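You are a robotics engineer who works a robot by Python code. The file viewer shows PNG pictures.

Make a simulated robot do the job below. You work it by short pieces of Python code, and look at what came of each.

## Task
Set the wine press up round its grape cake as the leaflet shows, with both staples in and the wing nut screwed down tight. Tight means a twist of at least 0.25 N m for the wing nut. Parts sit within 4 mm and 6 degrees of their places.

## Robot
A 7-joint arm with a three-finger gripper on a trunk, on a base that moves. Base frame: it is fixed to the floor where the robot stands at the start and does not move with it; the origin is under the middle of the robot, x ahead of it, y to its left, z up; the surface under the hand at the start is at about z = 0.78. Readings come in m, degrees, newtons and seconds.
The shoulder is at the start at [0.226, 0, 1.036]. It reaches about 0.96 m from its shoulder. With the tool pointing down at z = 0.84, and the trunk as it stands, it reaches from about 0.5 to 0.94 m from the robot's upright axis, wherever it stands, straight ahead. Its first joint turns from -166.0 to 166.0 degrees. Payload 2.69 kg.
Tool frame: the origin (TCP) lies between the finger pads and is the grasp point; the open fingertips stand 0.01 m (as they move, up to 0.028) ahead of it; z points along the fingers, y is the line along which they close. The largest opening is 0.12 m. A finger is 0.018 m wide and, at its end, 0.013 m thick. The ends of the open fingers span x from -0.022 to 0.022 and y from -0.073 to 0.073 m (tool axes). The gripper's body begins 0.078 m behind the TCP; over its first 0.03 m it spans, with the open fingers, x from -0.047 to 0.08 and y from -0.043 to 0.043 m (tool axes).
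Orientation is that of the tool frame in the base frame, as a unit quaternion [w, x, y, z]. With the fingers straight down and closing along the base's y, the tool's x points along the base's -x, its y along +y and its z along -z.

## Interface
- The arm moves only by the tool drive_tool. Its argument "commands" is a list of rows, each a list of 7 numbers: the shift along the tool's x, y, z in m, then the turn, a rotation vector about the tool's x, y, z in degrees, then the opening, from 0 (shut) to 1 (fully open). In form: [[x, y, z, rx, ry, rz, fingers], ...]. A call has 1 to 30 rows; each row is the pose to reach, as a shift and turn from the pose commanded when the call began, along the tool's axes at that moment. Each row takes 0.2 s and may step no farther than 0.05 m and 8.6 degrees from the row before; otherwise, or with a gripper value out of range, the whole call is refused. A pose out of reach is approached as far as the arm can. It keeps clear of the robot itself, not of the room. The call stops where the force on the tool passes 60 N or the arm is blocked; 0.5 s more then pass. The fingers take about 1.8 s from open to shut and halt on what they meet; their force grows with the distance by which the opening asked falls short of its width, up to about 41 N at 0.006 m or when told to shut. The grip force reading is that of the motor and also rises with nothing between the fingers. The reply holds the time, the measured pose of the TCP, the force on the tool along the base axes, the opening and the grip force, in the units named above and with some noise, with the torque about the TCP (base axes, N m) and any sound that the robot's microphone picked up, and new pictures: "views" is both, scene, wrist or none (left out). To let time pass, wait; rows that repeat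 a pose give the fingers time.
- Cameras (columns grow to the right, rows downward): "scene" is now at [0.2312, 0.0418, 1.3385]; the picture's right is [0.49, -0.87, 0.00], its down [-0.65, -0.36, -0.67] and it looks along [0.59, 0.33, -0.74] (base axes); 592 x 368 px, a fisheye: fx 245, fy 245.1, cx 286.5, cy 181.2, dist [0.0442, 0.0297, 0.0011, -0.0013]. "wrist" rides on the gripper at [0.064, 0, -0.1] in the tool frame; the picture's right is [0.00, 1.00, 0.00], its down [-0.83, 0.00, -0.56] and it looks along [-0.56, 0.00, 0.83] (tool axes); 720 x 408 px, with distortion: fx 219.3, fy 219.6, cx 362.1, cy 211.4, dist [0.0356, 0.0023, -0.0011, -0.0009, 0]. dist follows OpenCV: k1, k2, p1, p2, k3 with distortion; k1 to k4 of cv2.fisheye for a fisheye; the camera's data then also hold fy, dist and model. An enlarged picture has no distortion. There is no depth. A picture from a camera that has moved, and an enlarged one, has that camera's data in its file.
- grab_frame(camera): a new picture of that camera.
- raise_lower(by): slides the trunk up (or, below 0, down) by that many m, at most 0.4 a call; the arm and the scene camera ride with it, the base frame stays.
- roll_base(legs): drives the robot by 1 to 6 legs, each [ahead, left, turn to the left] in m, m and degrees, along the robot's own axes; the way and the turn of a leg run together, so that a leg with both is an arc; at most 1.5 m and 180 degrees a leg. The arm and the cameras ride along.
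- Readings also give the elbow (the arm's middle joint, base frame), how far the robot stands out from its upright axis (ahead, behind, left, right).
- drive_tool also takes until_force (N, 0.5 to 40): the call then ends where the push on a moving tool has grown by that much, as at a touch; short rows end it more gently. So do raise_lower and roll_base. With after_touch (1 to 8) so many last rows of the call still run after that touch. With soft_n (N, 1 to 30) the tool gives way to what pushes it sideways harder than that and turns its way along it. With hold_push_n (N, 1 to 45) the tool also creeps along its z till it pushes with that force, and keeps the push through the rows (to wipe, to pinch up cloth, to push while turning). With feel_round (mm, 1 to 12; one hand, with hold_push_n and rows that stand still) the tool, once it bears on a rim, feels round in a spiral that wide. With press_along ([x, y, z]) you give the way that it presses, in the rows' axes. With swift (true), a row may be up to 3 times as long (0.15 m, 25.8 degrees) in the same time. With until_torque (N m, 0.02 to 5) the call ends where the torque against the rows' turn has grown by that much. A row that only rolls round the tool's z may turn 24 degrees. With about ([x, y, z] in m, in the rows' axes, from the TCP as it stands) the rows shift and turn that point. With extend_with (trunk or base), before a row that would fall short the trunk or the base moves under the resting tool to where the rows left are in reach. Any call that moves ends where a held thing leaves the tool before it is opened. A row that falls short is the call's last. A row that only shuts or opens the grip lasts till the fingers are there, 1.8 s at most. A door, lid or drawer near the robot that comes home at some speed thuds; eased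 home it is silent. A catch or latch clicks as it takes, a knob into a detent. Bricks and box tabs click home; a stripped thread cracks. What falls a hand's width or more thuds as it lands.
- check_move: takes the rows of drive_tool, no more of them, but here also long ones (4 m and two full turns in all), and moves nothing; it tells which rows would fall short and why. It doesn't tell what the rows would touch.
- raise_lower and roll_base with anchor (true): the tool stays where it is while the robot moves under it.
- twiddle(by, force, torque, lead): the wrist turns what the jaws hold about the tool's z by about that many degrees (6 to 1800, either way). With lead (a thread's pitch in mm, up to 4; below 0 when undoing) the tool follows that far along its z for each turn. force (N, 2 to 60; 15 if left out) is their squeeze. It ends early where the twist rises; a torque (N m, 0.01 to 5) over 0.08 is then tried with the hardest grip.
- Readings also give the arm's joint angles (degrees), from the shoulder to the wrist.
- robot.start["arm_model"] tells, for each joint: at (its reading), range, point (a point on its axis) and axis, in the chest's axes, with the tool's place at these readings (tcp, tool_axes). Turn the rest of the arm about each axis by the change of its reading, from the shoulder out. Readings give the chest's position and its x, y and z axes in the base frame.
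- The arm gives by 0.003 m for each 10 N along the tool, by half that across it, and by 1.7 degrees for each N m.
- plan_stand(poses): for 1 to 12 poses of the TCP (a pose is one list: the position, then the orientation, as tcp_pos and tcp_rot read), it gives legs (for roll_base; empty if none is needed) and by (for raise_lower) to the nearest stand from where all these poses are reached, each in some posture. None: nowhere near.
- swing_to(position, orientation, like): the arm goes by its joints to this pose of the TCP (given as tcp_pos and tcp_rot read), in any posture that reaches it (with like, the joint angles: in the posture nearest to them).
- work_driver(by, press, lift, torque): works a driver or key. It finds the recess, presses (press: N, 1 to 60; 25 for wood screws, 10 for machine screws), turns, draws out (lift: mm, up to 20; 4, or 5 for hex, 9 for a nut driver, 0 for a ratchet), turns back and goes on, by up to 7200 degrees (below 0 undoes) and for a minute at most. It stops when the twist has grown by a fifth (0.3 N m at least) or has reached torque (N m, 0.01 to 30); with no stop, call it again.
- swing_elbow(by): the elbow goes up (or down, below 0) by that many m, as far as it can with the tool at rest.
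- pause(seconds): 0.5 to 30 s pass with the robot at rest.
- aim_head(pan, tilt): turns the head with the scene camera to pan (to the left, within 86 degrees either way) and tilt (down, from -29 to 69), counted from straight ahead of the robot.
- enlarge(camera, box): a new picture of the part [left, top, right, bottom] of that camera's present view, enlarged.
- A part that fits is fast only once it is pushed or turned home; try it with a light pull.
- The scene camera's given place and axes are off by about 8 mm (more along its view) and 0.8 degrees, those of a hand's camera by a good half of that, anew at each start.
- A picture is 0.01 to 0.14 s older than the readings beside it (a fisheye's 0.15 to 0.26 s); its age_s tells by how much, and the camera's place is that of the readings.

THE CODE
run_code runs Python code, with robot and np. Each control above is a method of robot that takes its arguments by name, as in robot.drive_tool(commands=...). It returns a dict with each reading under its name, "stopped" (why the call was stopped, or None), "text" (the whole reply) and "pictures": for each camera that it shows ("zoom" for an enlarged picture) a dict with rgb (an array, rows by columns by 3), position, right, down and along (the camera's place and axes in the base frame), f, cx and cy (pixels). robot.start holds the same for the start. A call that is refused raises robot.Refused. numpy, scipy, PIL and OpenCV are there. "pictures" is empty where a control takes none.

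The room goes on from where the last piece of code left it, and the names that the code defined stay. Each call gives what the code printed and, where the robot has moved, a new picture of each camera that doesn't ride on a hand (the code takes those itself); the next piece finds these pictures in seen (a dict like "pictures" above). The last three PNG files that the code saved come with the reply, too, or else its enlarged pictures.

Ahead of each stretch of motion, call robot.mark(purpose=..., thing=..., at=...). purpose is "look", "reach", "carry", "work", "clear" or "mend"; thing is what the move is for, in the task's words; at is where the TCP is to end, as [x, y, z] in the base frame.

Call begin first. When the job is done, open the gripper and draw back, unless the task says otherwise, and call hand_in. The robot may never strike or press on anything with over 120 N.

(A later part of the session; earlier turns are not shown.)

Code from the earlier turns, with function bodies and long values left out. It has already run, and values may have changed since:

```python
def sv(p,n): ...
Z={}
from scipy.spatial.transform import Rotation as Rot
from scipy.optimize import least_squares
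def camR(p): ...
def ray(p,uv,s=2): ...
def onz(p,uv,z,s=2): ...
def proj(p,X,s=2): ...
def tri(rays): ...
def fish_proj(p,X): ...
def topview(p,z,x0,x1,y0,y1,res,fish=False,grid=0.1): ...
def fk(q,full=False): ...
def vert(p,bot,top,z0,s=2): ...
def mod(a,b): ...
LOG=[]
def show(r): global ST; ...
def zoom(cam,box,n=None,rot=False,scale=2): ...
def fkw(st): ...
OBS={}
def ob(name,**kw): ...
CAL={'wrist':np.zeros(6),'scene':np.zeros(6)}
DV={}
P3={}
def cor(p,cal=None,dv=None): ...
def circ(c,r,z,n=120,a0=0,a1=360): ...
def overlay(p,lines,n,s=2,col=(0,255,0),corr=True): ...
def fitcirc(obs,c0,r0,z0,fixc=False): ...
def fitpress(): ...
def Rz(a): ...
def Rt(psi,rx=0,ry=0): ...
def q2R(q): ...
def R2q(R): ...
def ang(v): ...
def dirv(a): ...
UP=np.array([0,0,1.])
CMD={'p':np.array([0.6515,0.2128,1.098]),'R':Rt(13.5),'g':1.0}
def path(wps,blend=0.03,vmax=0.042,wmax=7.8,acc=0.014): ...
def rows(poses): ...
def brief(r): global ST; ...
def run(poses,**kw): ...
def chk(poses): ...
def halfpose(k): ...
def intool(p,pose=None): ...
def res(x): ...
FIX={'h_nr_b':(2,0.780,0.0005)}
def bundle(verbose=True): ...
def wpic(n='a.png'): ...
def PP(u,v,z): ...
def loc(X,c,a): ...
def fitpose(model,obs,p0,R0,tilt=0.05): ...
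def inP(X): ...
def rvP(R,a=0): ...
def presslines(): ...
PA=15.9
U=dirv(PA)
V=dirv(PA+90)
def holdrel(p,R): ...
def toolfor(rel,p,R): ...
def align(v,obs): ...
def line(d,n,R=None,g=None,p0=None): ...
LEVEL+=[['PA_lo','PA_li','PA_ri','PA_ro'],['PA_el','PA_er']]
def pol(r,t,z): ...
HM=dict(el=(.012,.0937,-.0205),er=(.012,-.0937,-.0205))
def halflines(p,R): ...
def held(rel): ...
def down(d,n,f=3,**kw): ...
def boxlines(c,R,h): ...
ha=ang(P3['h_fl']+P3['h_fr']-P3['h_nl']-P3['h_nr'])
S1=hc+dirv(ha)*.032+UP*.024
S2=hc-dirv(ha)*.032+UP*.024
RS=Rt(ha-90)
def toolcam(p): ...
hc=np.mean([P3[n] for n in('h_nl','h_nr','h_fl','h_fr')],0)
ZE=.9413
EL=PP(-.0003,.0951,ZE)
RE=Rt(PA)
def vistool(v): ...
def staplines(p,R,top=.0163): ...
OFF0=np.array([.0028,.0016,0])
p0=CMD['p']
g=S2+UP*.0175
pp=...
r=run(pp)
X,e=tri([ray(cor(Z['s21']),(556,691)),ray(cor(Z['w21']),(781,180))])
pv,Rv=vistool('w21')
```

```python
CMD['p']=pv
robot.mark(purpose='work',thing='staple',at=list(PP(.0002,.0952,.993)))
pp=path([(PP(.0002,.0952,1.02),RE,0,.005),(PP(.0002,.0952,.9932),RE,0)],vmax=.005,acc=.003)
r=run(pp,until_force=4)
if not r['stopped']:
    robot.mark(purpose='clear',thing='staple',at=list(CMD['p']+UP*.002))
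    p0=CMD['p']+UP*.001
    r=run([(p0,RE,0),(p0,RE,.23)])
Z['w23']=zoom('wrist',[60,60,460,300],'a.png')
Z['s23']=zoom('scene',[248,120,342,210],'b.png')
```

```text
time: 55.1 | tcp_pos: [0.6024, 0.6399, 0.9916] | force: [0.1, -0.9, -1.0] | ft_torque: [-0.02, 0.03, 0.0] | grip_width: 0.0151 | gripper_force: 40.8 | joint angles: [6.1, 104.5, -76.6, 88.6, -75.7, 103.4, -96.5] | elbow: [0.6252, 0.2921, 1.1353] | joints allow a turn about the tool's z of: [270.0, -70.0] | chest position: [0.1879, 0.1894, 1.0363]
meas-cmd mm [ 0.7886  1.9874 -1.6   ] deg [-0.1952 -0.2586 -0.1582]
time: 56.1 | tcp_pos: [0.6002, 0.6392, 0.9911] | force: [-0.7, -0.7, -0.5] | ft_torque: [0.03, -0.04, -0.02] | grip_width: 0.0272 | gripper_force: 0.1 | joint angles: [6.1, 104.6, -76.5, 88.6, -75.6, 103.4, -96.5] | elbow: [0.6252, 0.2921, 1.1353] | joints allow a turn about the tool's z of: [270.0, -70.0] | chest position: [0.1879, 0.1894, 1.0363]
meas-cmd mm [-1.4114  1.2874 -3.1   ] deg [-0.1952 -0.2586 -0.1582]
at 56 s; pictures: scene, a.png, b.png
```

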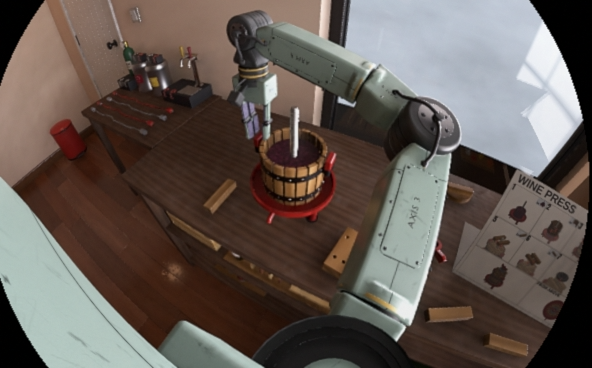

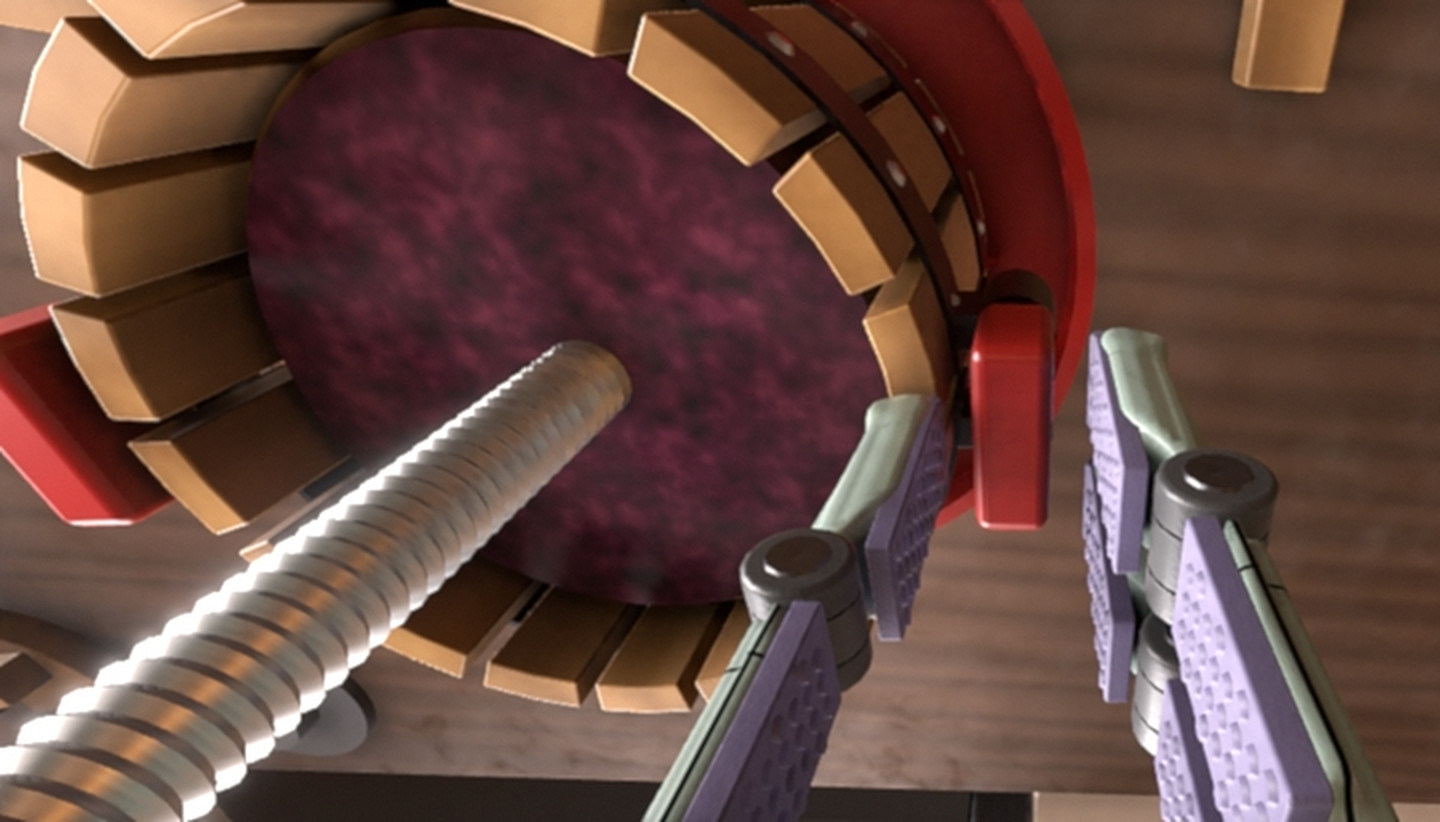

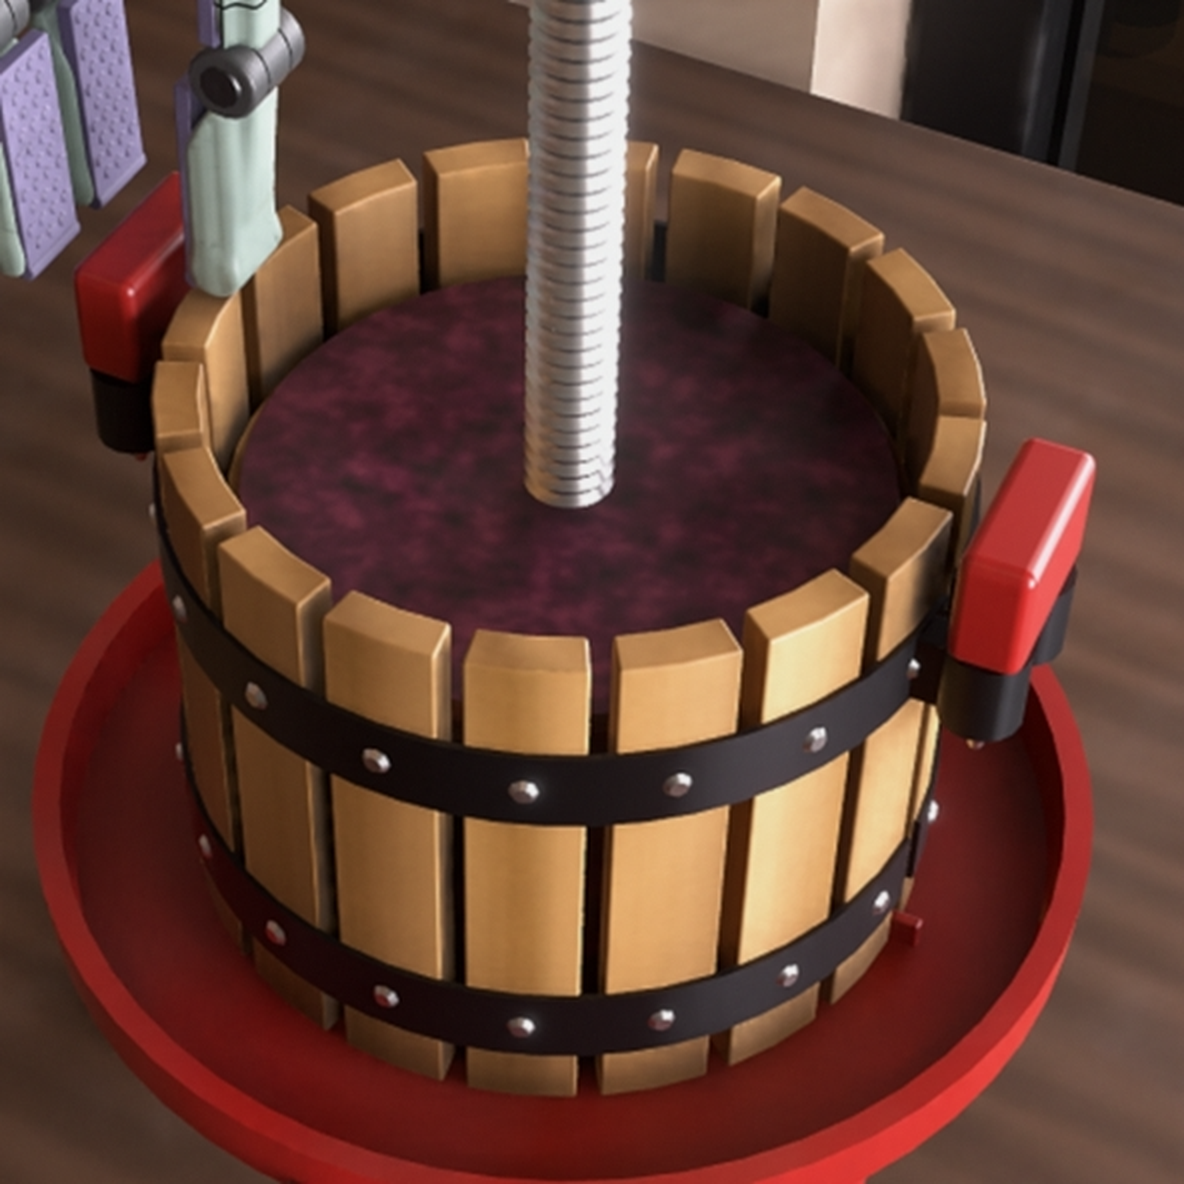

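```python
def T3(**kw):
    X,e=tri([ray(cor(Z[v]),uv) for v,uv in kw.items()]); return X,np.round(max(e),4)
cN=(P3['l_l']+P3['l_r'])/2; aN=ang(P3['l_l']-P3['l_r'])-90
cF=(P3['f_l']+P3['f_r'])/2; aF=ang(P3['f_l']-P3['f_r'])+90
print(cN,aN,cF,aF,np.linalg.norm(P3['l_l']-P3['l_r']),np.linalg.norm(P3['f_l']-P3['f_r']))
for kw in [dict(w1_stap=(684,421),s8b=(569,445),w14=(754,672)),dict(w1_stap=(222,420),s8b=(985,641)),dict(w1_stap=(680,533),s8b=(585,381),w14=(836,666)),dict(w1_stap=(229,532),s8b=(993,570))]:
    X,e=T3(**kw);print(loc(X,cN,aN),e)
print('apex',loc(onz(cor(Z['w1_stap']),(456,641),cN[2]),cN,aN),loc(P3['ni_l'],cN,aN))
for kw in [dict(w2_l=(556,578),nut=(585,281)),dict(w2_l=(629,569),nut=(581,241)),dict(w2_l=(637,771),nut=(915,294)),dict(w2_l=(703,766),nut=(908,260))]:
    X,e=T3(**kw);print(loc(X,cF,aF),e)
print('block3')
for kw in [dict(w1_stap=(756,90),s8b=(444,653),w19=(471,621)),dict(w1_stap=(135,88),s8b=(982,928)),dict(w19=(369,631),s8b=(414,759))]: print(T3(**kw))
print('block2')
for kw in [dict(blk=(59,433),w_blk=(1348,338)),dict(blk=(414,396),w_blk=(880,617)),dict(blk=(446,468),w_blk=(825,536)),dict(blk=(81,508),w_blk=(1301,236))]: print(T3(**kw))
print('block1')
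for kw in [dict(blk=(629,575),w_blk=(588,495)),dict(blk=(1055,664),w_blk=(122,613)),dict(blk=(1076,754),w_blk=(82,514)),dict(blk=(637,660),w_blk=(559,394))]: print(T3(**kw))
# gripper outline from two scene views, in the tool frame
def ct(v): return intool(Z[v],LOG[Z[v]['st']-1]['cmd'])
c17=ct('s17');c12=ct('s12');c10=ct('s10');c21=ct('s21');c16=ct('s16');c2=ct('s2_bask')
def onplane(c,uv,ax,val):
    o,d=ray(c,uv);return o+d*(val-o[ax])/d[ax]
print('body face y=-.043',[onplane(c12,uv,1,-.043) for uv in [(137,311),(425,393),(105,20),(420,85)]])
print('black box',[onplane(c12,uv,0,-.047) for uv in [(640,300),(714,198),(645,98)]])
print('face',[onplane(c2,uv,1,-.043) for uv in [(483,303),(668,348)]],'cam',[onplane(c2,uv,1,-.012) for uv in [(331,98),(358,166),(436,135),(410,50)]])
print('knuckles',onplane(c16,(705,285),0,.0115),onplane(c16,(756,285),0,.0115),onplane(c16,(392,250),0,.0245),onplane(c16,(348,245),0,.0245),'tip',onplane(c16,(650,535),0,.008),onplane(c16,(568,530),0,.009))
print('s17 body',[onplane(c17,uv,0,.03) for uv in [(268,70),(850,232)]],'thumb root',onplane(c17,(790,240),0,.006))
```

```text
[0.5687 0.1904 0.7962] 13.353065251759872 [1.0219 0.152  0.7962] 203.5006683451299 0.13558587259495353 0.13506892659621328
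[0.0238 0.0469 0.0222] 0.0006
[ 0.0235 -0.047   0.0247] 0.0
[0.043  0.0472 0.0222] 0.0004
[ 0.0435 -0.0478  0.0209] 0.0001
apex [ 0.0667 -0.0005  0.    ] [0.0094 0.0112 0.0002]
[ 0.0429 -0.0473  0.0222] 0.0006
[ 0.0235 -0.0471  0.0221] 0.0002
[0.0424 0.0463 0.023 ] 0.0003
[0.0234 0.0479 0.0218] 0.0002
block3
(array([0.5256, 0.2396, 0.8024]), np.float64(0.0005))
(array([0.5537, 0.1236, 0.8013]), np.float64(0.0003))
(array([0.5005, 0.2327, 0.8014]), np.float64(0.0003))
block2
(array([0.5707, 0.0839, 0.8035]), np.float64(0.0002))
(array([ 0.6399, -0.0117,  0.8024]), np.float64(0.0004))
(array([ 0.6191, -0.0273,  0.8016]), np.float64(0.0004))
(array([0.5491, 0.0682, 0.8032]), np.float64(0.0006))
block1
(array([ 0.6086, -0.0843,  0.8027]), np.float64(0.0005))
(array([ 0.638 , -0.197 ,  0.8053]), np.float64(0.0005))
(array([ 0.613 , -0.2041,  0.8036]), np.float64(0.0001))
(array([ 0.5854, -0.092 ,  0.7983]), np.float64(0.0002))
body face y=-.043 [array([ 0.0236, -0.043 , -0.0827]), array([-0.0239, -0.043 , -0.0833]), array([ 0.024 , -0.043 , -0.1328]), array([-0.0236, -0.043 , -0.1358])]
black box [array([-0.047 , -0.0179, -0.0899]), array([-0.047 ,  0.0124, -0.0878]), array([-0.047 , -0.0204, -0.1264])]
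face [array([ 0.0254, -0.043 , -0.0829]), array([-0.0241, -0.043 , -0.0831])] cam [array([ 0.0856, -0.012 , -0.1152]), array([ 0.0732, -0.012 , -0.0981]), array([ 0.0547, -0.012 , -0.1115]), array([ 0.0681, -0.012 , -0.1324])]
knuckles [ 0.0115 -0.0213 -0.0216] [ 0.0115 -0.0281 -0.0238] [ 0.0245  0.0201 -0.0225] [ 0.0245  0.0265 -0.0213] tip [ 0.008  -0.0205  0.0264] [ 0.009  -0.0084  0.0292]
s17 body [array([ 0.03  ,  0.0388, -0.0904]), array([ 0.03  , -0.0412, -0.0896])] thumb root [ 0.006  -0.0303 -0.0696]
at 56 s; pictures: none, as the robot has not moved
```

```python
TIP=.029
def tcp_from_tip(F,R): return F-R@np.array([0,0,TIP])
CMD['p']=CMD['p']+np.array([.0003,.001,-.002])
RL1=Rt(aN-90,ry=-5); gL1=tcp_from_tip(cN+dirv(aN)*.0333+dirv(aN+90)*.024+UP*(.022-.0105),RL1)
robot.mark(purpose='reach',thing='half lid',at=list(gL1))
p0=CMD['p']
pp=path([(p0+UP*.032,RE,.23,.02),(PP(-.095,.05,1.03),Rt(PA-12),.25,.05),(PP(-.11,-.17,1.025),Rt(PA-60),.33,.06),(gL1+UP*.08,RL1,.35,.04),(gL1+UP*.03,RL1,.35)])
chk(pp);r=run(pp)
Z['w24']=zoom('wrist',[170,80,490,290],'a.png')
Z['s24']=zoom('scene',[248,120,342,210],'b.png')
```

```text
18 rows; every row is in reach
time: 60.1 | tcp_pos: [0.5937, 0.2267, 0.8654] | force: [0.6, -0.4, -0.6] | ft_torque: [0.0, -0.02, 0.02] | grip_width: 0.0408 | gripper_force: 0.1 | joint angles: [78.0, 98.3, -80.4, 140.0, -79.8, 94.3, -27.2] | elbow: [0.4678, -0.09, 1.0948] | joints allow a turn about the tool's z of: [170.0, -140.0] | chest position: [0.1879, 0.1894, 1.036]
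meas-cmd mm [-1.2326  2.7771 -1.1694] deg [ 0.0203  0.0048 -0.2605]
at 60 s; pictures: scene, a.png, b.png
```

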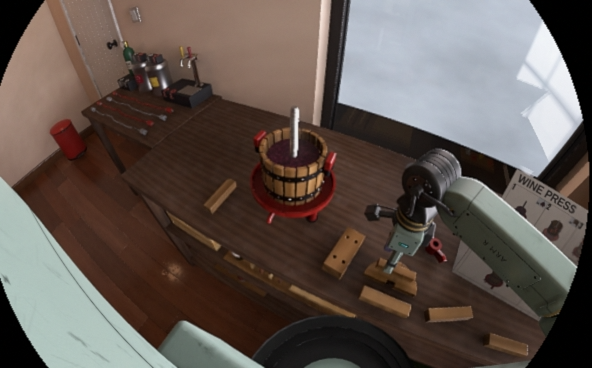

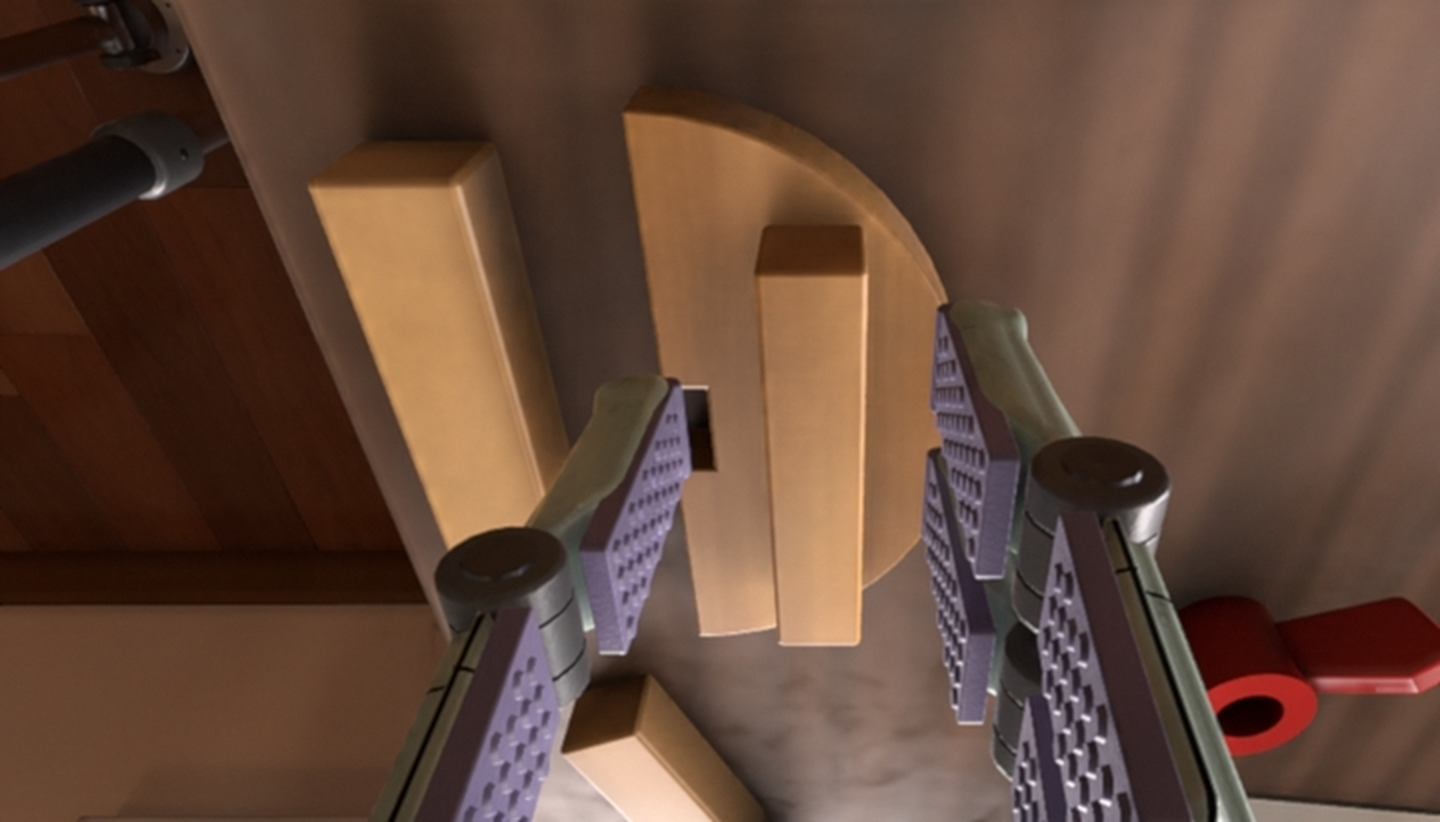

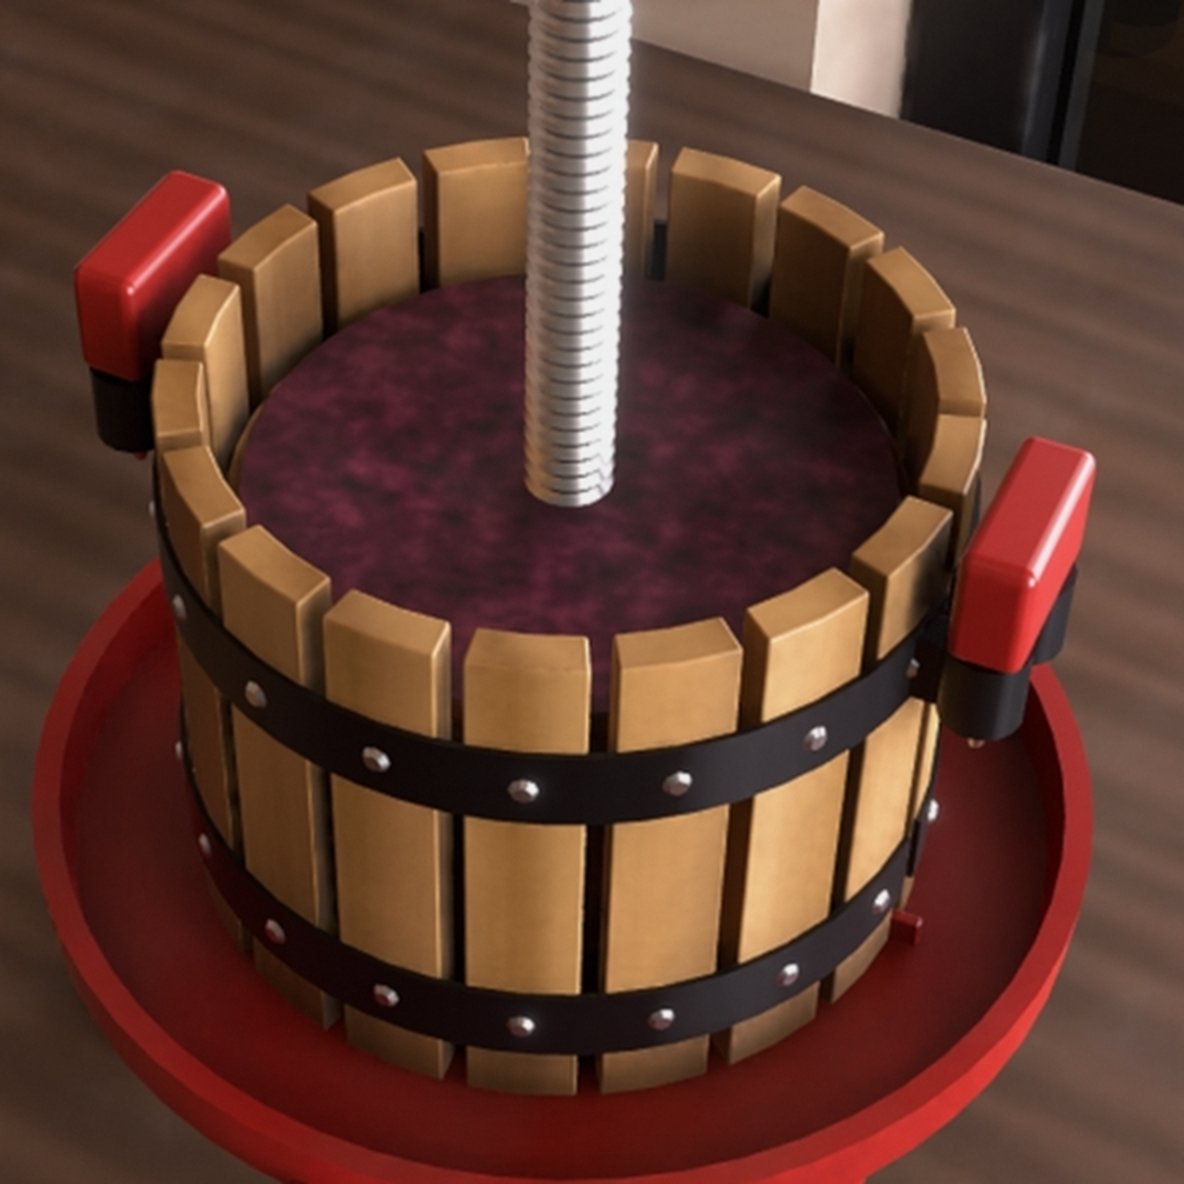

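```python
align('w24',dict(l_l=(623,111),l_r=(700,637),ni_l=(709,386),ni_r=(718,471)))
pv,Rv=vistool('w24');print(pv,CMD['p'],np.degrees(Rot.from_matrix(Rv@CMD['R'].T).as_rotvec()))
CMD['p']=pv
r=run(path([(gL1,RL1,.26)],acc=.008)+[(gL1,RL1,0)])
assert .016<r['grip_width']<.024
Z['w25']=zoom('wrist',[220,20,500,280],'c.png')
relL1=holdrel(cN-dirv(aN)*.001,Rz(aN))   # circle centre on the lid's top face
SP=PP(-.0003,.0006,0)
def SPP(u,v,z): return SP+U*u+V*v+UP*z
ZL=.953
def tl(rel,u,v,z,a=0,g=0,b=.03): return (*toolfor(rel,SPP(u,v,z),Rz(PA+a)),g,b)
robot.mark(purpose='carry',thing='half lid',at=list(tl(relL1,0,0,ZL)[0]))
pp=path([(gL1+UP*.07,RL1,0,.05),tl(relL1,.0,-.23,1.012,b=.06),tl(relL1,.04,-.12,1.012,b=.04),tl(relL1,.034,-.005,1.003,b=.02),tl(relL1,.013,0,.992)],acc=.009)
chk(pp);r=run(pp)
Z['w26']=zoom('wrist',[120,0,480,280],'a.png')
Z['s26']=zoom('scene',[248,110,342,200],'b.png')
```

```text
align w24 [-0.0001 -0.0006 -0.0005  0.0003  0.0001  0.    ] [ 0.7 -0.2  1.2 -1.1 -1.   1.5 -0.9 -0.4]
[0.5935 0.2278 0.8658] [0.5949 0.2239 0.8666] [-0.0488 -0.2155 -0.2136]
time: 62.2 | tcp_pos: [0.5965, 0.2228, 0.8379] | force: [0.9, 0.8, 0.0] | ft_torque: [0.02, 0.02, 0.02] | grip_width: 0.0201 | gripper_force: 32.5 | joint angles: [78.5, 96.5, -85.2, 140.6, -84.7, 92.4, -27.6] | elbow: [0.4665, -0.0968, 1.0801] | joints allow a turn about the tool's z of: [200.0, -140.0] | chest position: [0.1879, 0.1894, 1.036]
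meas-cmd mm [ 1.5674 -1.1229  1.3306] deg [-0.0327 -0.2389 -0.0895]
18 rows; every row is in reach
time: 66.1 | tcp_pos: [0.6657, 0.5831, 1.0335] | force: [0.4, -0.1, -0.3] | ft_torque: [-0.03, -0.01, 0.02] | grip_width: 0.0201 | gripper_force: 41.1 | joint angles: [12.7, 116.4, -84.1, 82.3, -66.2, 103.3, -19.5] | elbow: [0.607, 0.2531, 1.198] | joints allow a turn about the tool's z of: [190.0, -150.0] | chest position: [0.1879, 0.1893, 1.0359]
meas-cmd mm [ 0.43   -2.1657  1.1104] deg [-0.052  -0.1394 -0.2768]
at 66 s; pictures: scene, c.png, a.png, b.png
```

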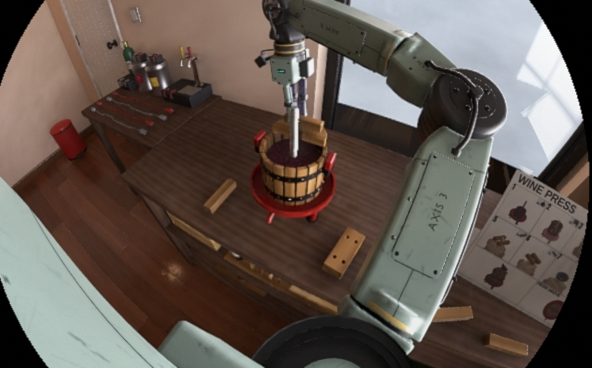

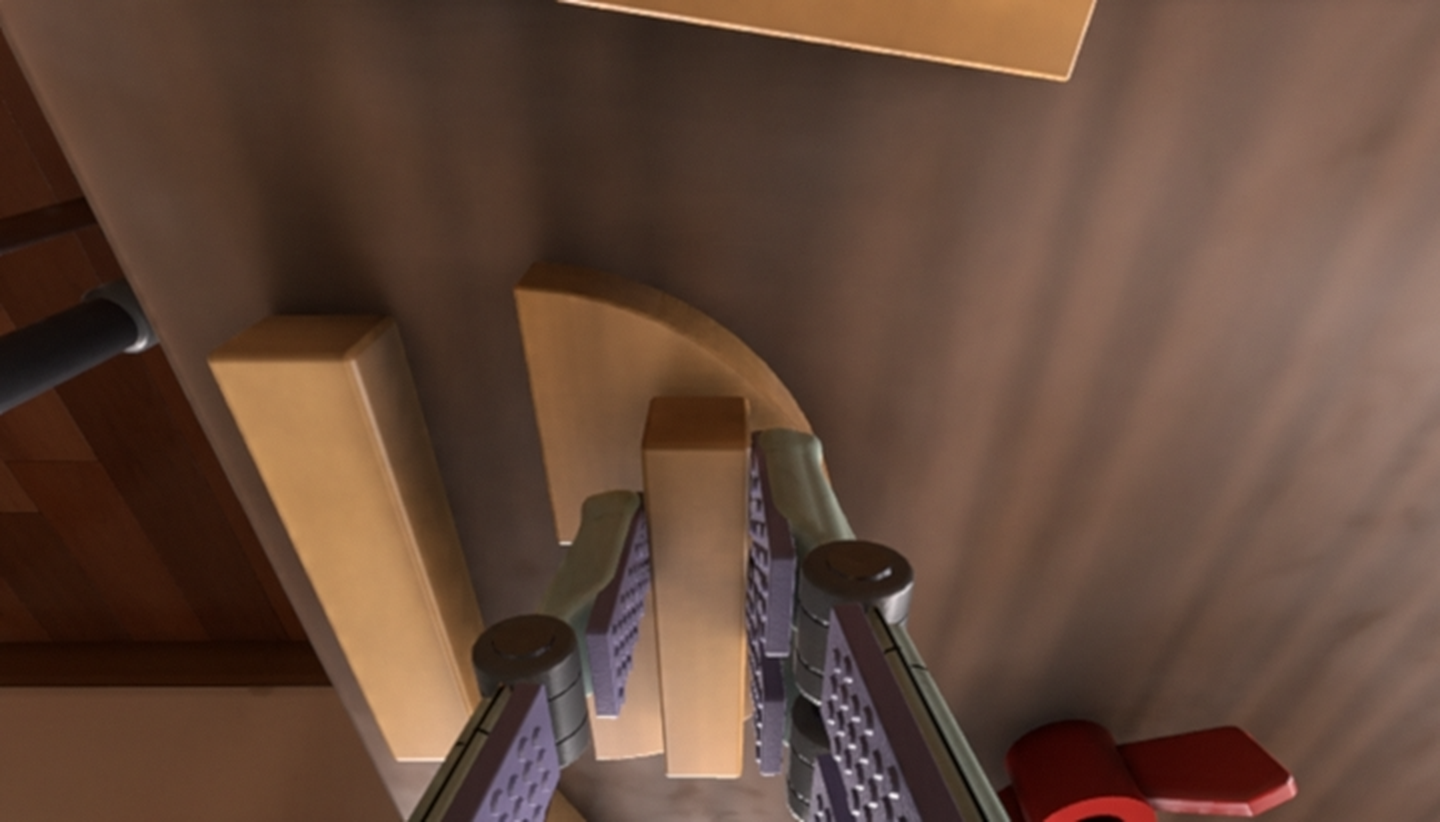

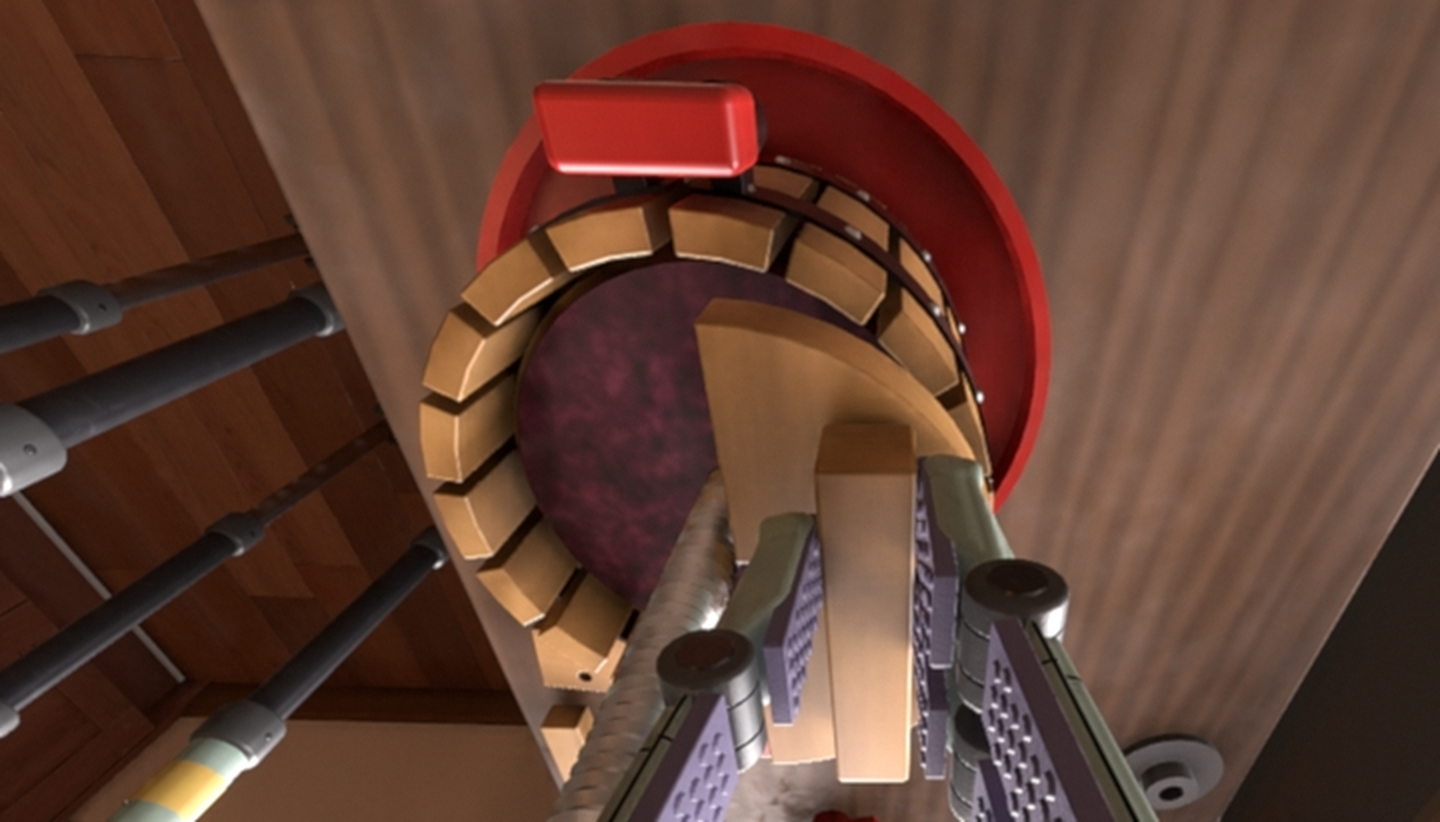

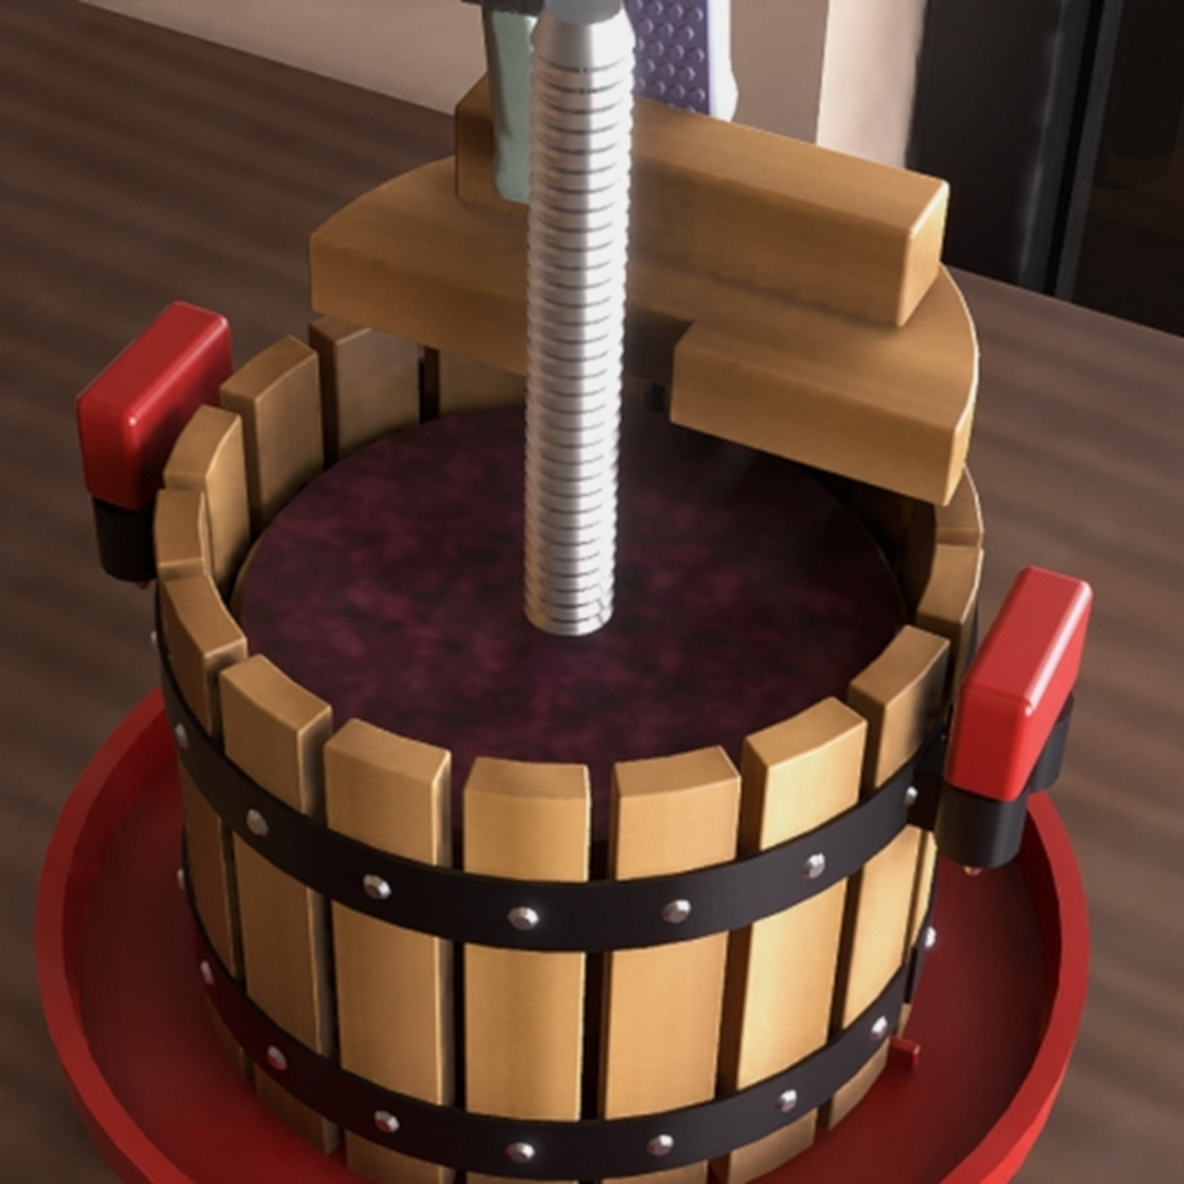

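```python
ZR=.962
align('s24',dict(rib=(919,920),sp_base=(569,475)))
def fitflat(model,v,o,p0,a0):
    def res(x): return np.concatenate([proj(cor(Z[v]),np.array([x[0],x[1],p0[2]])+Rz(x[2])@np.array(model[n]))[0]-uv for n,uv in o.items()])
    s=least_squares(res,[p0[0],p0[1],a0],x_scale=[.001,.001,1],loss='soft_l1',f_scale=2);print('res',np.round(s.fun,1));return np.array([s.x[0],s.x[1],p0[2]]),s.x[2]
oA={('o',88):(217,262),('i',88):(254,276),('o',72):(289,204),('o',52):(400,157),('o',8):(688,148),('o',-8):(780,177),('o',-28):(884,232),('o',-32):(901,247),('o',-48):(955,313),('o',-52):(965,328)}
oB={('o',-88):(198,276),('i',-88):(238,284),('i',-32):(246,511),('i',-28):(260,526),('i',-8):(352,589),('i',28):(586,636),('i',48):(725,618),('i',68):(835,570),('o',88):(952,513),('i',88):(913,497)}
pA,aA_=fitflat(HM,'s24',oA,PP(0,0,ZR),PA);pB,aB_=fitflat(HM,'s24',oB,PP(0,0,ZR),PA+180)
print(inP(pA),aA_-PA,inP(pB),aB_-PA-180)
for k in HM:
    if isinstance(k,tuple): P3[('A',)+k]=pA+Rz(aA_)@HM[k];P3[('B',)+k]=pB+Rz(aB_)@HM[k]
align('s26',{'rib':(917,1046),'sp_base':(569,604),('B','o',88):(950,641),('B','i',68):(833,698),('A','o',72):(291,335),('B','i',-8):(353,717)})
align('w26',{('A','i',88):(674,254),('A','i',72):(766,272),('A','i',68):(785,279),('A','i',52):(862,326),('B','i',-88):(651,254),('B','i',-72):(571,272),('B','i',-52):(495,326),('B','o',-52):(461,296),('B','o',-32):(422,383),('B','i',-32):(460,403),('B','i',-12):(460,484),('B','o',-12):(427,477),'plate':(1172,792)})
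LM=dict(l=(.001,.0678,0),r=(.001,-.0678,0),lb=(.001,.0678,-.016),rb=(.001,-.0678,-.016),nl=(.001,.0113,0),nr=(.001,-.0113,0),bil=(.0244,.0473,.0222),bir=(.0244,-.0473,.0222),bol=(.0442,.0473,.0222),bor=(.0442,-.0473,.0222))
p,R=fitpose(LM,{'s26':dict(l=(310,234),r=(954,428),rb=(946,506),lb=(312,312),nr=(676,344),bor=(949,183),bir=(909,231)),'w26':dict(l=(694,323),r=(773,765),nl=(737,563),bir=(837,781),bor=(910,781),bil=(815,473),bol=(917,473))},*held(relL1))
print(inP(p),rvP(R),inP(held(relL1)[0]),inP(vistool('w26')[0]),inP(CMD['p']))
```

```text
align s24 [-0.     -0.0002  0.0002  0.      0.0004 -0.0006] [-0.2  0.7  0.2 -0.7]
res [-1.3 -2.8 -2.  -4.2 -3.3  1.1 -2.4  1.1 -4.4 -0.5  1.9 -1.1  1.9  1.5  2.2  0.7  2.9 -1.5  2.4  1. ]
res [ 2.3 -3.   0.4 -0.1 -3.7 -0.1 -3.8  0.1 -1.6  2.5  2.3  3.6 -0.7  1.4  2.2 -1.4  2.9 -2.4 -1.2 -1.1]
[-0.002   0.0003  0.962 ] -0.08411249805112675 [-0.0011  0.0009  0.962 ] 0.2840769891213881
align s26 [-0.0005 -0.0011  0.0009 -0.0007 -0.0001  0.0015] [-1.2  0.8  0.5 -0.8  1.6 -0.9  1.6 -0.7 -1.8  0.4 -0.8  1.5]
align w26 [-0.0023 -0.0012 -0.0013 -0.0004 -0.0003 -0.0011] [ 0.2  1.5 -2.4  0.5 -0.5  1.4 -1.1  0.   2.  -0.6  0.2 -0.9  0.2 -0.4  0.5 -0.6  0.4  1.  -1.2 -1.2  0.1 -1.2  0.3  0.   0.9  0.4]
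res [-8.   9.9 -0.3  4.9 -2.2 -3.2 -6.5  0.5 -5.7  6.7 -3.8 -0.7 -1.9  4.2  0.8  5.1  1.7  8.3  1.1  6.3  4.9  8.1  3.6  6.6  1.   2.5  4.5  1.1 -0.3  0.4]
[ 0.0107 -0.0021  0.9957] [-0.5852  1.442  -0.0376] [0.0127 0.0006 0.992 ] [0.0448 0.0243 1.0348] [0.047  0.0271 1.0324]
at 66 s; pictures: none, as the robot has not moved
```

```python
for n,uv in oA.items(): ob(('A',)+n,s24=uv)
for n,uv in oB.items(): ob(('B',)+n,s24=uv)
for n,uv in {('A','i',72):(317,223),('A','i',68):(333,213),('A','i',52):(417,181),('B','o',-52):(155,436),('B','i',-52):(205,429),('B','o',-32):(203,526),('B','i',-12):(331,577),('B','o',-12):(295,602),('B','i',-68):(202,362),('B','i',-72):(203,347),('B','i',-48):(206,447),('B','i',72):(852,560),('B','o',68):(868,595),('B','o',48):(740,650),('B','o',72):(885,580),('A','o',12):(658,143)}.items(): ob(n,s24=uv)
for n,uv in {('A','i',88):(674,254),('A','i',72):(766,272),('A','i',68):(785,279),('A','i',52):(862,326),('B','i',-88):(651,254),('B','i',-72):(571,272),('B','i',-52):(495,326),('B','o',-52):(461,296),('B','o',-32):(422,383),('B','i',-32):(460,403),('B','i',-12):(460,484),('B','o',-12):(427,477),'plate':(1172,792)}.items(): ob(n,w26=uv)
for n,uv in {('B','i',-72):(863,321),('B','i',-68):(850,297),('B','i',-52):(773,189),('B','i',-48):(749,167),('B','i',-32):(627,72),('B','o',88):(109,419),('B','o',72):(49,305),('B','o',68):(36,277),('B','i',68):(99,297),('B','o',48):(21,124),('B','i',48):(87,168),('A','o',-8):(485,686),('A','o',8):(578,707),('A','o',12):(603,711),'sp_base':(588,381)}.items(): ob(n,w23=uv)
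ob('rib',s24=(919,920),s26=(917,1046));ob('sp_base',s24=(569,475),s26=(569,604))
for n,uv in {('B','o',88):(950,641),('B','i',68):(833,698),('A','o',72):(291,335),('B','i',-8):(353,717)}.items(): ob(n,s26=uv)
LEVEL.append([n for n in OBS if isinstance(n,tuple)])
for k in ('PA_lo','PA_el','PA_er'): FIX.pop(k)
OBS.pop('PA_el');OBS.pop('PA_er');LEVEL.remove(['PA_el','PA_er'])
import time;t=time.time();bundle();print(time.time()-t)
for n in ('sp_top','sp_base','rib'): print(n,inP(P3[n]))
for h,a0 in(('A',PA),('B',PA+180)):
    ks=[n for n in OBS if isinstance(n,tuple) and n[0]==h and any(Z[v]['cam']=='wrist' for v in OBS[n]) and len(OBS[n])>1]
    s=least_squares(lambda x:np.concatenate([x[:3]+x[4]*Rz(x[3])@HM[k[1:]]-P3[k] for k in ks])*1e3,[*PP(0,0,ZR),a0,1]);print(h,inP(s.x[:3]),s.x[3]-a0,s.x[4],np.abs(s.fun).max())
p,R=fitpose(LM,{'s26':dict(l=(310,234),r=(954,428),rb=(946,506),lb=(312,312),nr=(676,344),bor=(949,183),bir=(909,231)),'w26':dict(l=(694,323),r=(773,765),nl=(737,563),bir=(837,781),bor=(910,781),bil=(815,473),bol=(917,473))},*held(relL1))
print(inP(p),rvP(R),inP(held(relL1)[0]),inP(vistool('w26')[0]),inP(CMD['p']))
```

```text
cal {'wrist': array([ 0.0059, -0.003 , -0.0064, -0.0018, -0.004 ,  0.    ]), 'scene': array([ 0.0016, -0.0026,  0.0022, -0.0016, -0.0012,  0.0036])}
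('scene', 0) [-0.0006 -0.      0.0004 -0.0004 -0.0006  0.0014]
('scene', 1) [-0.0004  0.0012 -0.0007  0.0006 -0.0015  0.0014]
('scene', 4) [ 0.     -0.0002  0.0001 -0.0002  0.0003 -0.0006]
('scene', 8) [ 0.0001 -0.0004  0.0004 -0.0002  0.0001 -0.0007]
('scene', 9) [ 0.0007 -0.0005 -0.0011  0.0001 -0.0001  0.0009]
('scene', 11) [ 0.0002 -0.     -0.0002 -0.0001 -0.0002 -0.    ]
('scene', 25) [ 0.0001  0.0004  0.0008 -0.0002  0.0016 -0.0019]
('scene', 27) [-0.     -0.0001  0.0002  0.0002  0.0006 -0.0005]
('wrist', 0) [-0.0004 -0.0004  0.0001  0.0017 -0.0008  0.0006]
('wrist', 1) [ 0.0001  0.0009 -0.0016 -0.0003 -0.0002  0.0012]
('wrist', 2) [ 0.0014  0.0001  0.0008  0.0001  0.0009 -0.0006]
('wrist', 4) [-0.0001 -0.0002  0.0002 -0.0006  0.0005 -0.0006]
('wrist', 9) [-0.0002  0.0011  0.0001 -0.0003  0.0003 -0.0009]
('wrist', 11) [ 0.0002 -0.0006  0.0011 -0.002  -0.0011 -0.0015]
('wrist', 15) [ 0.0002  0.0001  0.0001 -0.0001 -0.0002  0.0007]
('wrist', 24) [-0.     -0.0005 -0.0001 -0.0015  0.006   0.0045]
('wrist', 27) [-0.001  -0.0006 -0.0007 -0.0001 -0.0004 -0.0022]
bask 1.4/2.3 A_lo; nut 1.1/1.3 f_l; press 1.7/3.0 rib; s10 0.8/0.8 rib; s1_bask 1.6/3.0 A_li; s1_press 1.0/1.2 sp_top; s1_stap 1.2/2.2 n_r; s24 3.9/17.6 ('A', 'o', -8); s26 0.5/1.2 rib; s4 0.9/1.1 rib; s7 1.3/1.8 sp_base; s8 1.1/2.2 PA_ri; s8b 1.9/3.8 h_nl; stap 2.4/4.8 n_l; w10 4.5/10.0 PA_ri; w14 0.5/0.9 ni_l; w1_bask 1.0/1.7 eA_r; w1_press 2.5/2.8 sp_base; w1_stap 1.1/1.8 h_nr_b; w23 31.1/88.5 ('A', 'o', 12); w26 1.0/1.9 ('B', 'o', -12); w2_a 1.4/2.3 A_li; w2_f 0.7/0.8 A5_il; w2_l 0.4/0.5 f_r; w4_a 0.6/0.8 h_nl; w8 1.2/1.9 B_li; w8b 1.3/2.2 h_fl; w_bask 1.3/1.7 A_lo; w_press 1.3/1.3 rib; w_stap 1.2/1.6 n_r; 
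15.46893048286438
sp_top [0.0009 0.0013 1.0713]
sp_base [-0.0003  0.0011  0.9377]
rib [-0.0003 -0.084   0.8436]
A [-0.01    0.0071  0.965 ] -8.74772369899104 0.9815508473063043 11.231994617706187
B [-0.0006  0.002   0.9626] 0.31312059779767765 0.9946831344057457 0.9188933698524027
res [-8.2  9.8 -0.1  5.1 -2.1 -3.2 -6.8  0.3 -5.6  6.8 -3.9 -0.7 -1.8  4.3  0.9  5.5  1.4  7.3  1.   5.8  4.6  6.9  3.1  5.2  0.9  2.4  4.   0.9 -0.3  0.5]
[ 0.0114 -0.0016  0.9964] [-0.3902  1.5184 -0.1391] [0.0127 0.0006 0.992 ] [0.0456 0.0249 1.0361] [0.047  0.0271 1.0324]
at 66 s; pictures: none, as the robot has not moved
```

```python
for n in [('A','o',-8),('A','o',8),('A','o',12)]: OBS[n].pop('w23')
OBS['PA_ri'].pop('w10')
bundle(False);print(CAL,DV[('wrist',24)],DV[('wrist',27)])
for n in ('sp_top','sp_base','rib'): print(n,inP(P3[n]))
HP={}
for h,a0 in(('A',PA),('B',PA+180)):
    ks=[n for n in OBS if isinstance(n,tuple) and n[0]==h]
    s=least_squares(lambda x:np.concatenate([proj(cor(Z[v]),x[:3]+x[4]*Rz(x[3])@HM[k[1:]])[0]-uv for k in ks for v,uv in OBS[k].items()]),[*PP(0,0,ZR),a0,1],x_scale=[.001]*3+[1,.01],loss='soft_l1');print(h,inP(s.x[:3]),s.x[3]-a0,s.x[4],np.abs(s.fun).max())
    HP[h]=s.x
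    for k in HM:
        if isinstance(k,tuple): P3[(h,)+k]=s.x[:3]+s.x[4]*Rz(s.x[3])@HM[k]
p,R=fitpose(LM,{'s26':dict(l=(310,234),r=(954,428),rb=(946,506),lb=(312,312),nr=(676,344),bor=(949,183),bir=(909,231)),'w26':dict(l=(694,323),r=(773,765),nl=(737,563),bir=(837,781),bor=(910,781),bil=(815,473),bol=(917,473))},*held(relL1))
print(inP(p),rvP(R),inP(held(relL1)[0]),inP(vistool('w26')[0]),inP(CMD['p']))
for v,o in {'s26':dict(l=(310,234),r=(954,428),rb=(946,506),lb=(312,312),nr=(676,344),bor=(949,183),bir=(909,231)),'w26':dict(l=(694,323),r=(773,765),nl=(737,563),bir=(837,781),bor=(910,781),bil=(815,473),bol=(917,473))}.items():
    p_,R_=fitpose(LM,{v:o},*held(relL1),tilt=.004);print(v,inP(p_),rvP(R_))
print([ (inP(X),e) for X,e in [T3(s26=(310,234),w26=(694,323)),T3(s26=(954,428),w26=(773,765)),T3(s26=(949,183),w26=(910,781))]])
```

```text
{'wrist': array([ 0.0063, -0.0035, -0.0066, -0.0036, -0.0043,  0.001 ]), 'scene': array([ 0.0014, -0.0012,  0.0022,  0.001 , -0.0009,  0.0023])} [-0.0001 -0.0002 -0.     -0.0003  0.0004  0.0003] [-0.0009 -0.0001 -0.0009  0.0001 -0.0003 -0.0014]
sp_top [0.001  0.0015 1.0713]
sp_base [-0.      0.0012  0.9377]
rib [ 0.0001 -0.0839  0.8437]
A [-0.0002  0.0018  0.962 ] -0.23030210578685306 0.9988123721287284 4.882987944335696
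B [-0.0003  0.002   0.9621] 0.0818967807119293 0.9978780484251144 4.546167918230253
res [-7.2 10.  -0.4  3.9 -2.4 -4.2 -6.   0.6 -5.4  6.2 -4.3 -0.5 -2.   3.9  0.8  6.8  1.8  7.4  1.1  6.3  5.1  6.7  3.4  4.8  1.1  3.   3.8  1.3 -0.3  0.5]
[ 0.0121 -0.0012  0.996 ] [-0.4764  1.664  -0.083 ] [0.0127 0.0006 0.992 ] [0.0463 0.0257 1.0358] [0.047  0.0271 1.0324]
res [-0.5  2.2  1.   2.3 -0.9 -7.3  1.  -8.4 -1.6  1.9 -0.2 -4.4  1.2  1.5 -0.8  1.6]
s26 [ 0.0149 -0.0008  0.9951] [-0.0822  0.4049 -0.5879]
res [ 1.   0.5  0.  -0.6  0.3 -0.2  0.9  0.8 -1.   0.7 -2.4 -0.5  0.5 -0.5  0.7  1.2]
w26 [ 0.0117 -0.0002  0.9944] [ 0.2393  0.2161 -0.4247]
[(array([0.0144, 0.0671, 0.9967]), np.float64(0.0013)), (array([ 0.0133, -0.0678,  0.9959]), np.float64(0.0013)), (array([ 0.0566, -0.0486,  1.0166]), np.float64(0.001))]
at 66 s; pictures: none, as the robot has not moved
```

```python
SP=PP(.0002,.0015,0);ZL=.9537
relL1=holdrel(p_,Rz(PA-.4))
Z['t']=zoom('scene',[248,110,342,200]);print(Z['t'].get('age_s'),np.abs(Z['t']['rgb'].astype(int)-Z['s26']['rgb']).mean())
pp=path([tl(relL1,.001,0,.988,b=.006),tl(relL1,.0006,0,ZL+.003)],vmax=.008,acc=.004)
r=run(pp,until_force=4)
if not r['stopped']: r=down(.007,6,2.5)
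print(inP(held(relL1)[0]))
Z['w28']=zoom('wrist',[120,0,480,280],'a.png')
Z['s28']=zoom('scene',[248,95,342,185],'b.png')
```

```text
0.201 0.7988409651205259
time: 68.9 | tcp_pos: [0.6533, 0.5812, 0.9956] | force: [0.9, 0.5, 0.6] | ft_torque: [-0.04, -0.01, 0.02] | grip_width: 0.0201 | gripper_force: 40.9 | joint angles: [14.0, 114.0, -85.5, 88.2, -67.7, 99.7, -16.7] | elbow: [0.612, 0.2445, 1.1872] | joints allow a turn about the tool's z of: [190.0, -160.0] | chest position: [0.1879, 0.1894, 1.0359] | stopped in row 8: the force on the tool changed by as much as was asked; the commanded pose now lies on the row's line, as far along as the tool got
STOPPED stopped in row 8: the force on the tool changed by as much as was asked; the commanded pose now lies on the row's line, as far along as the tool got
meas-cmd mm [0. 0. 0.] deg [-0.058  -0.1224  0.1352]
[-0.0009 -0.0009  0.9576]
at 69 s; pictures: scene, a.png, b.png
```

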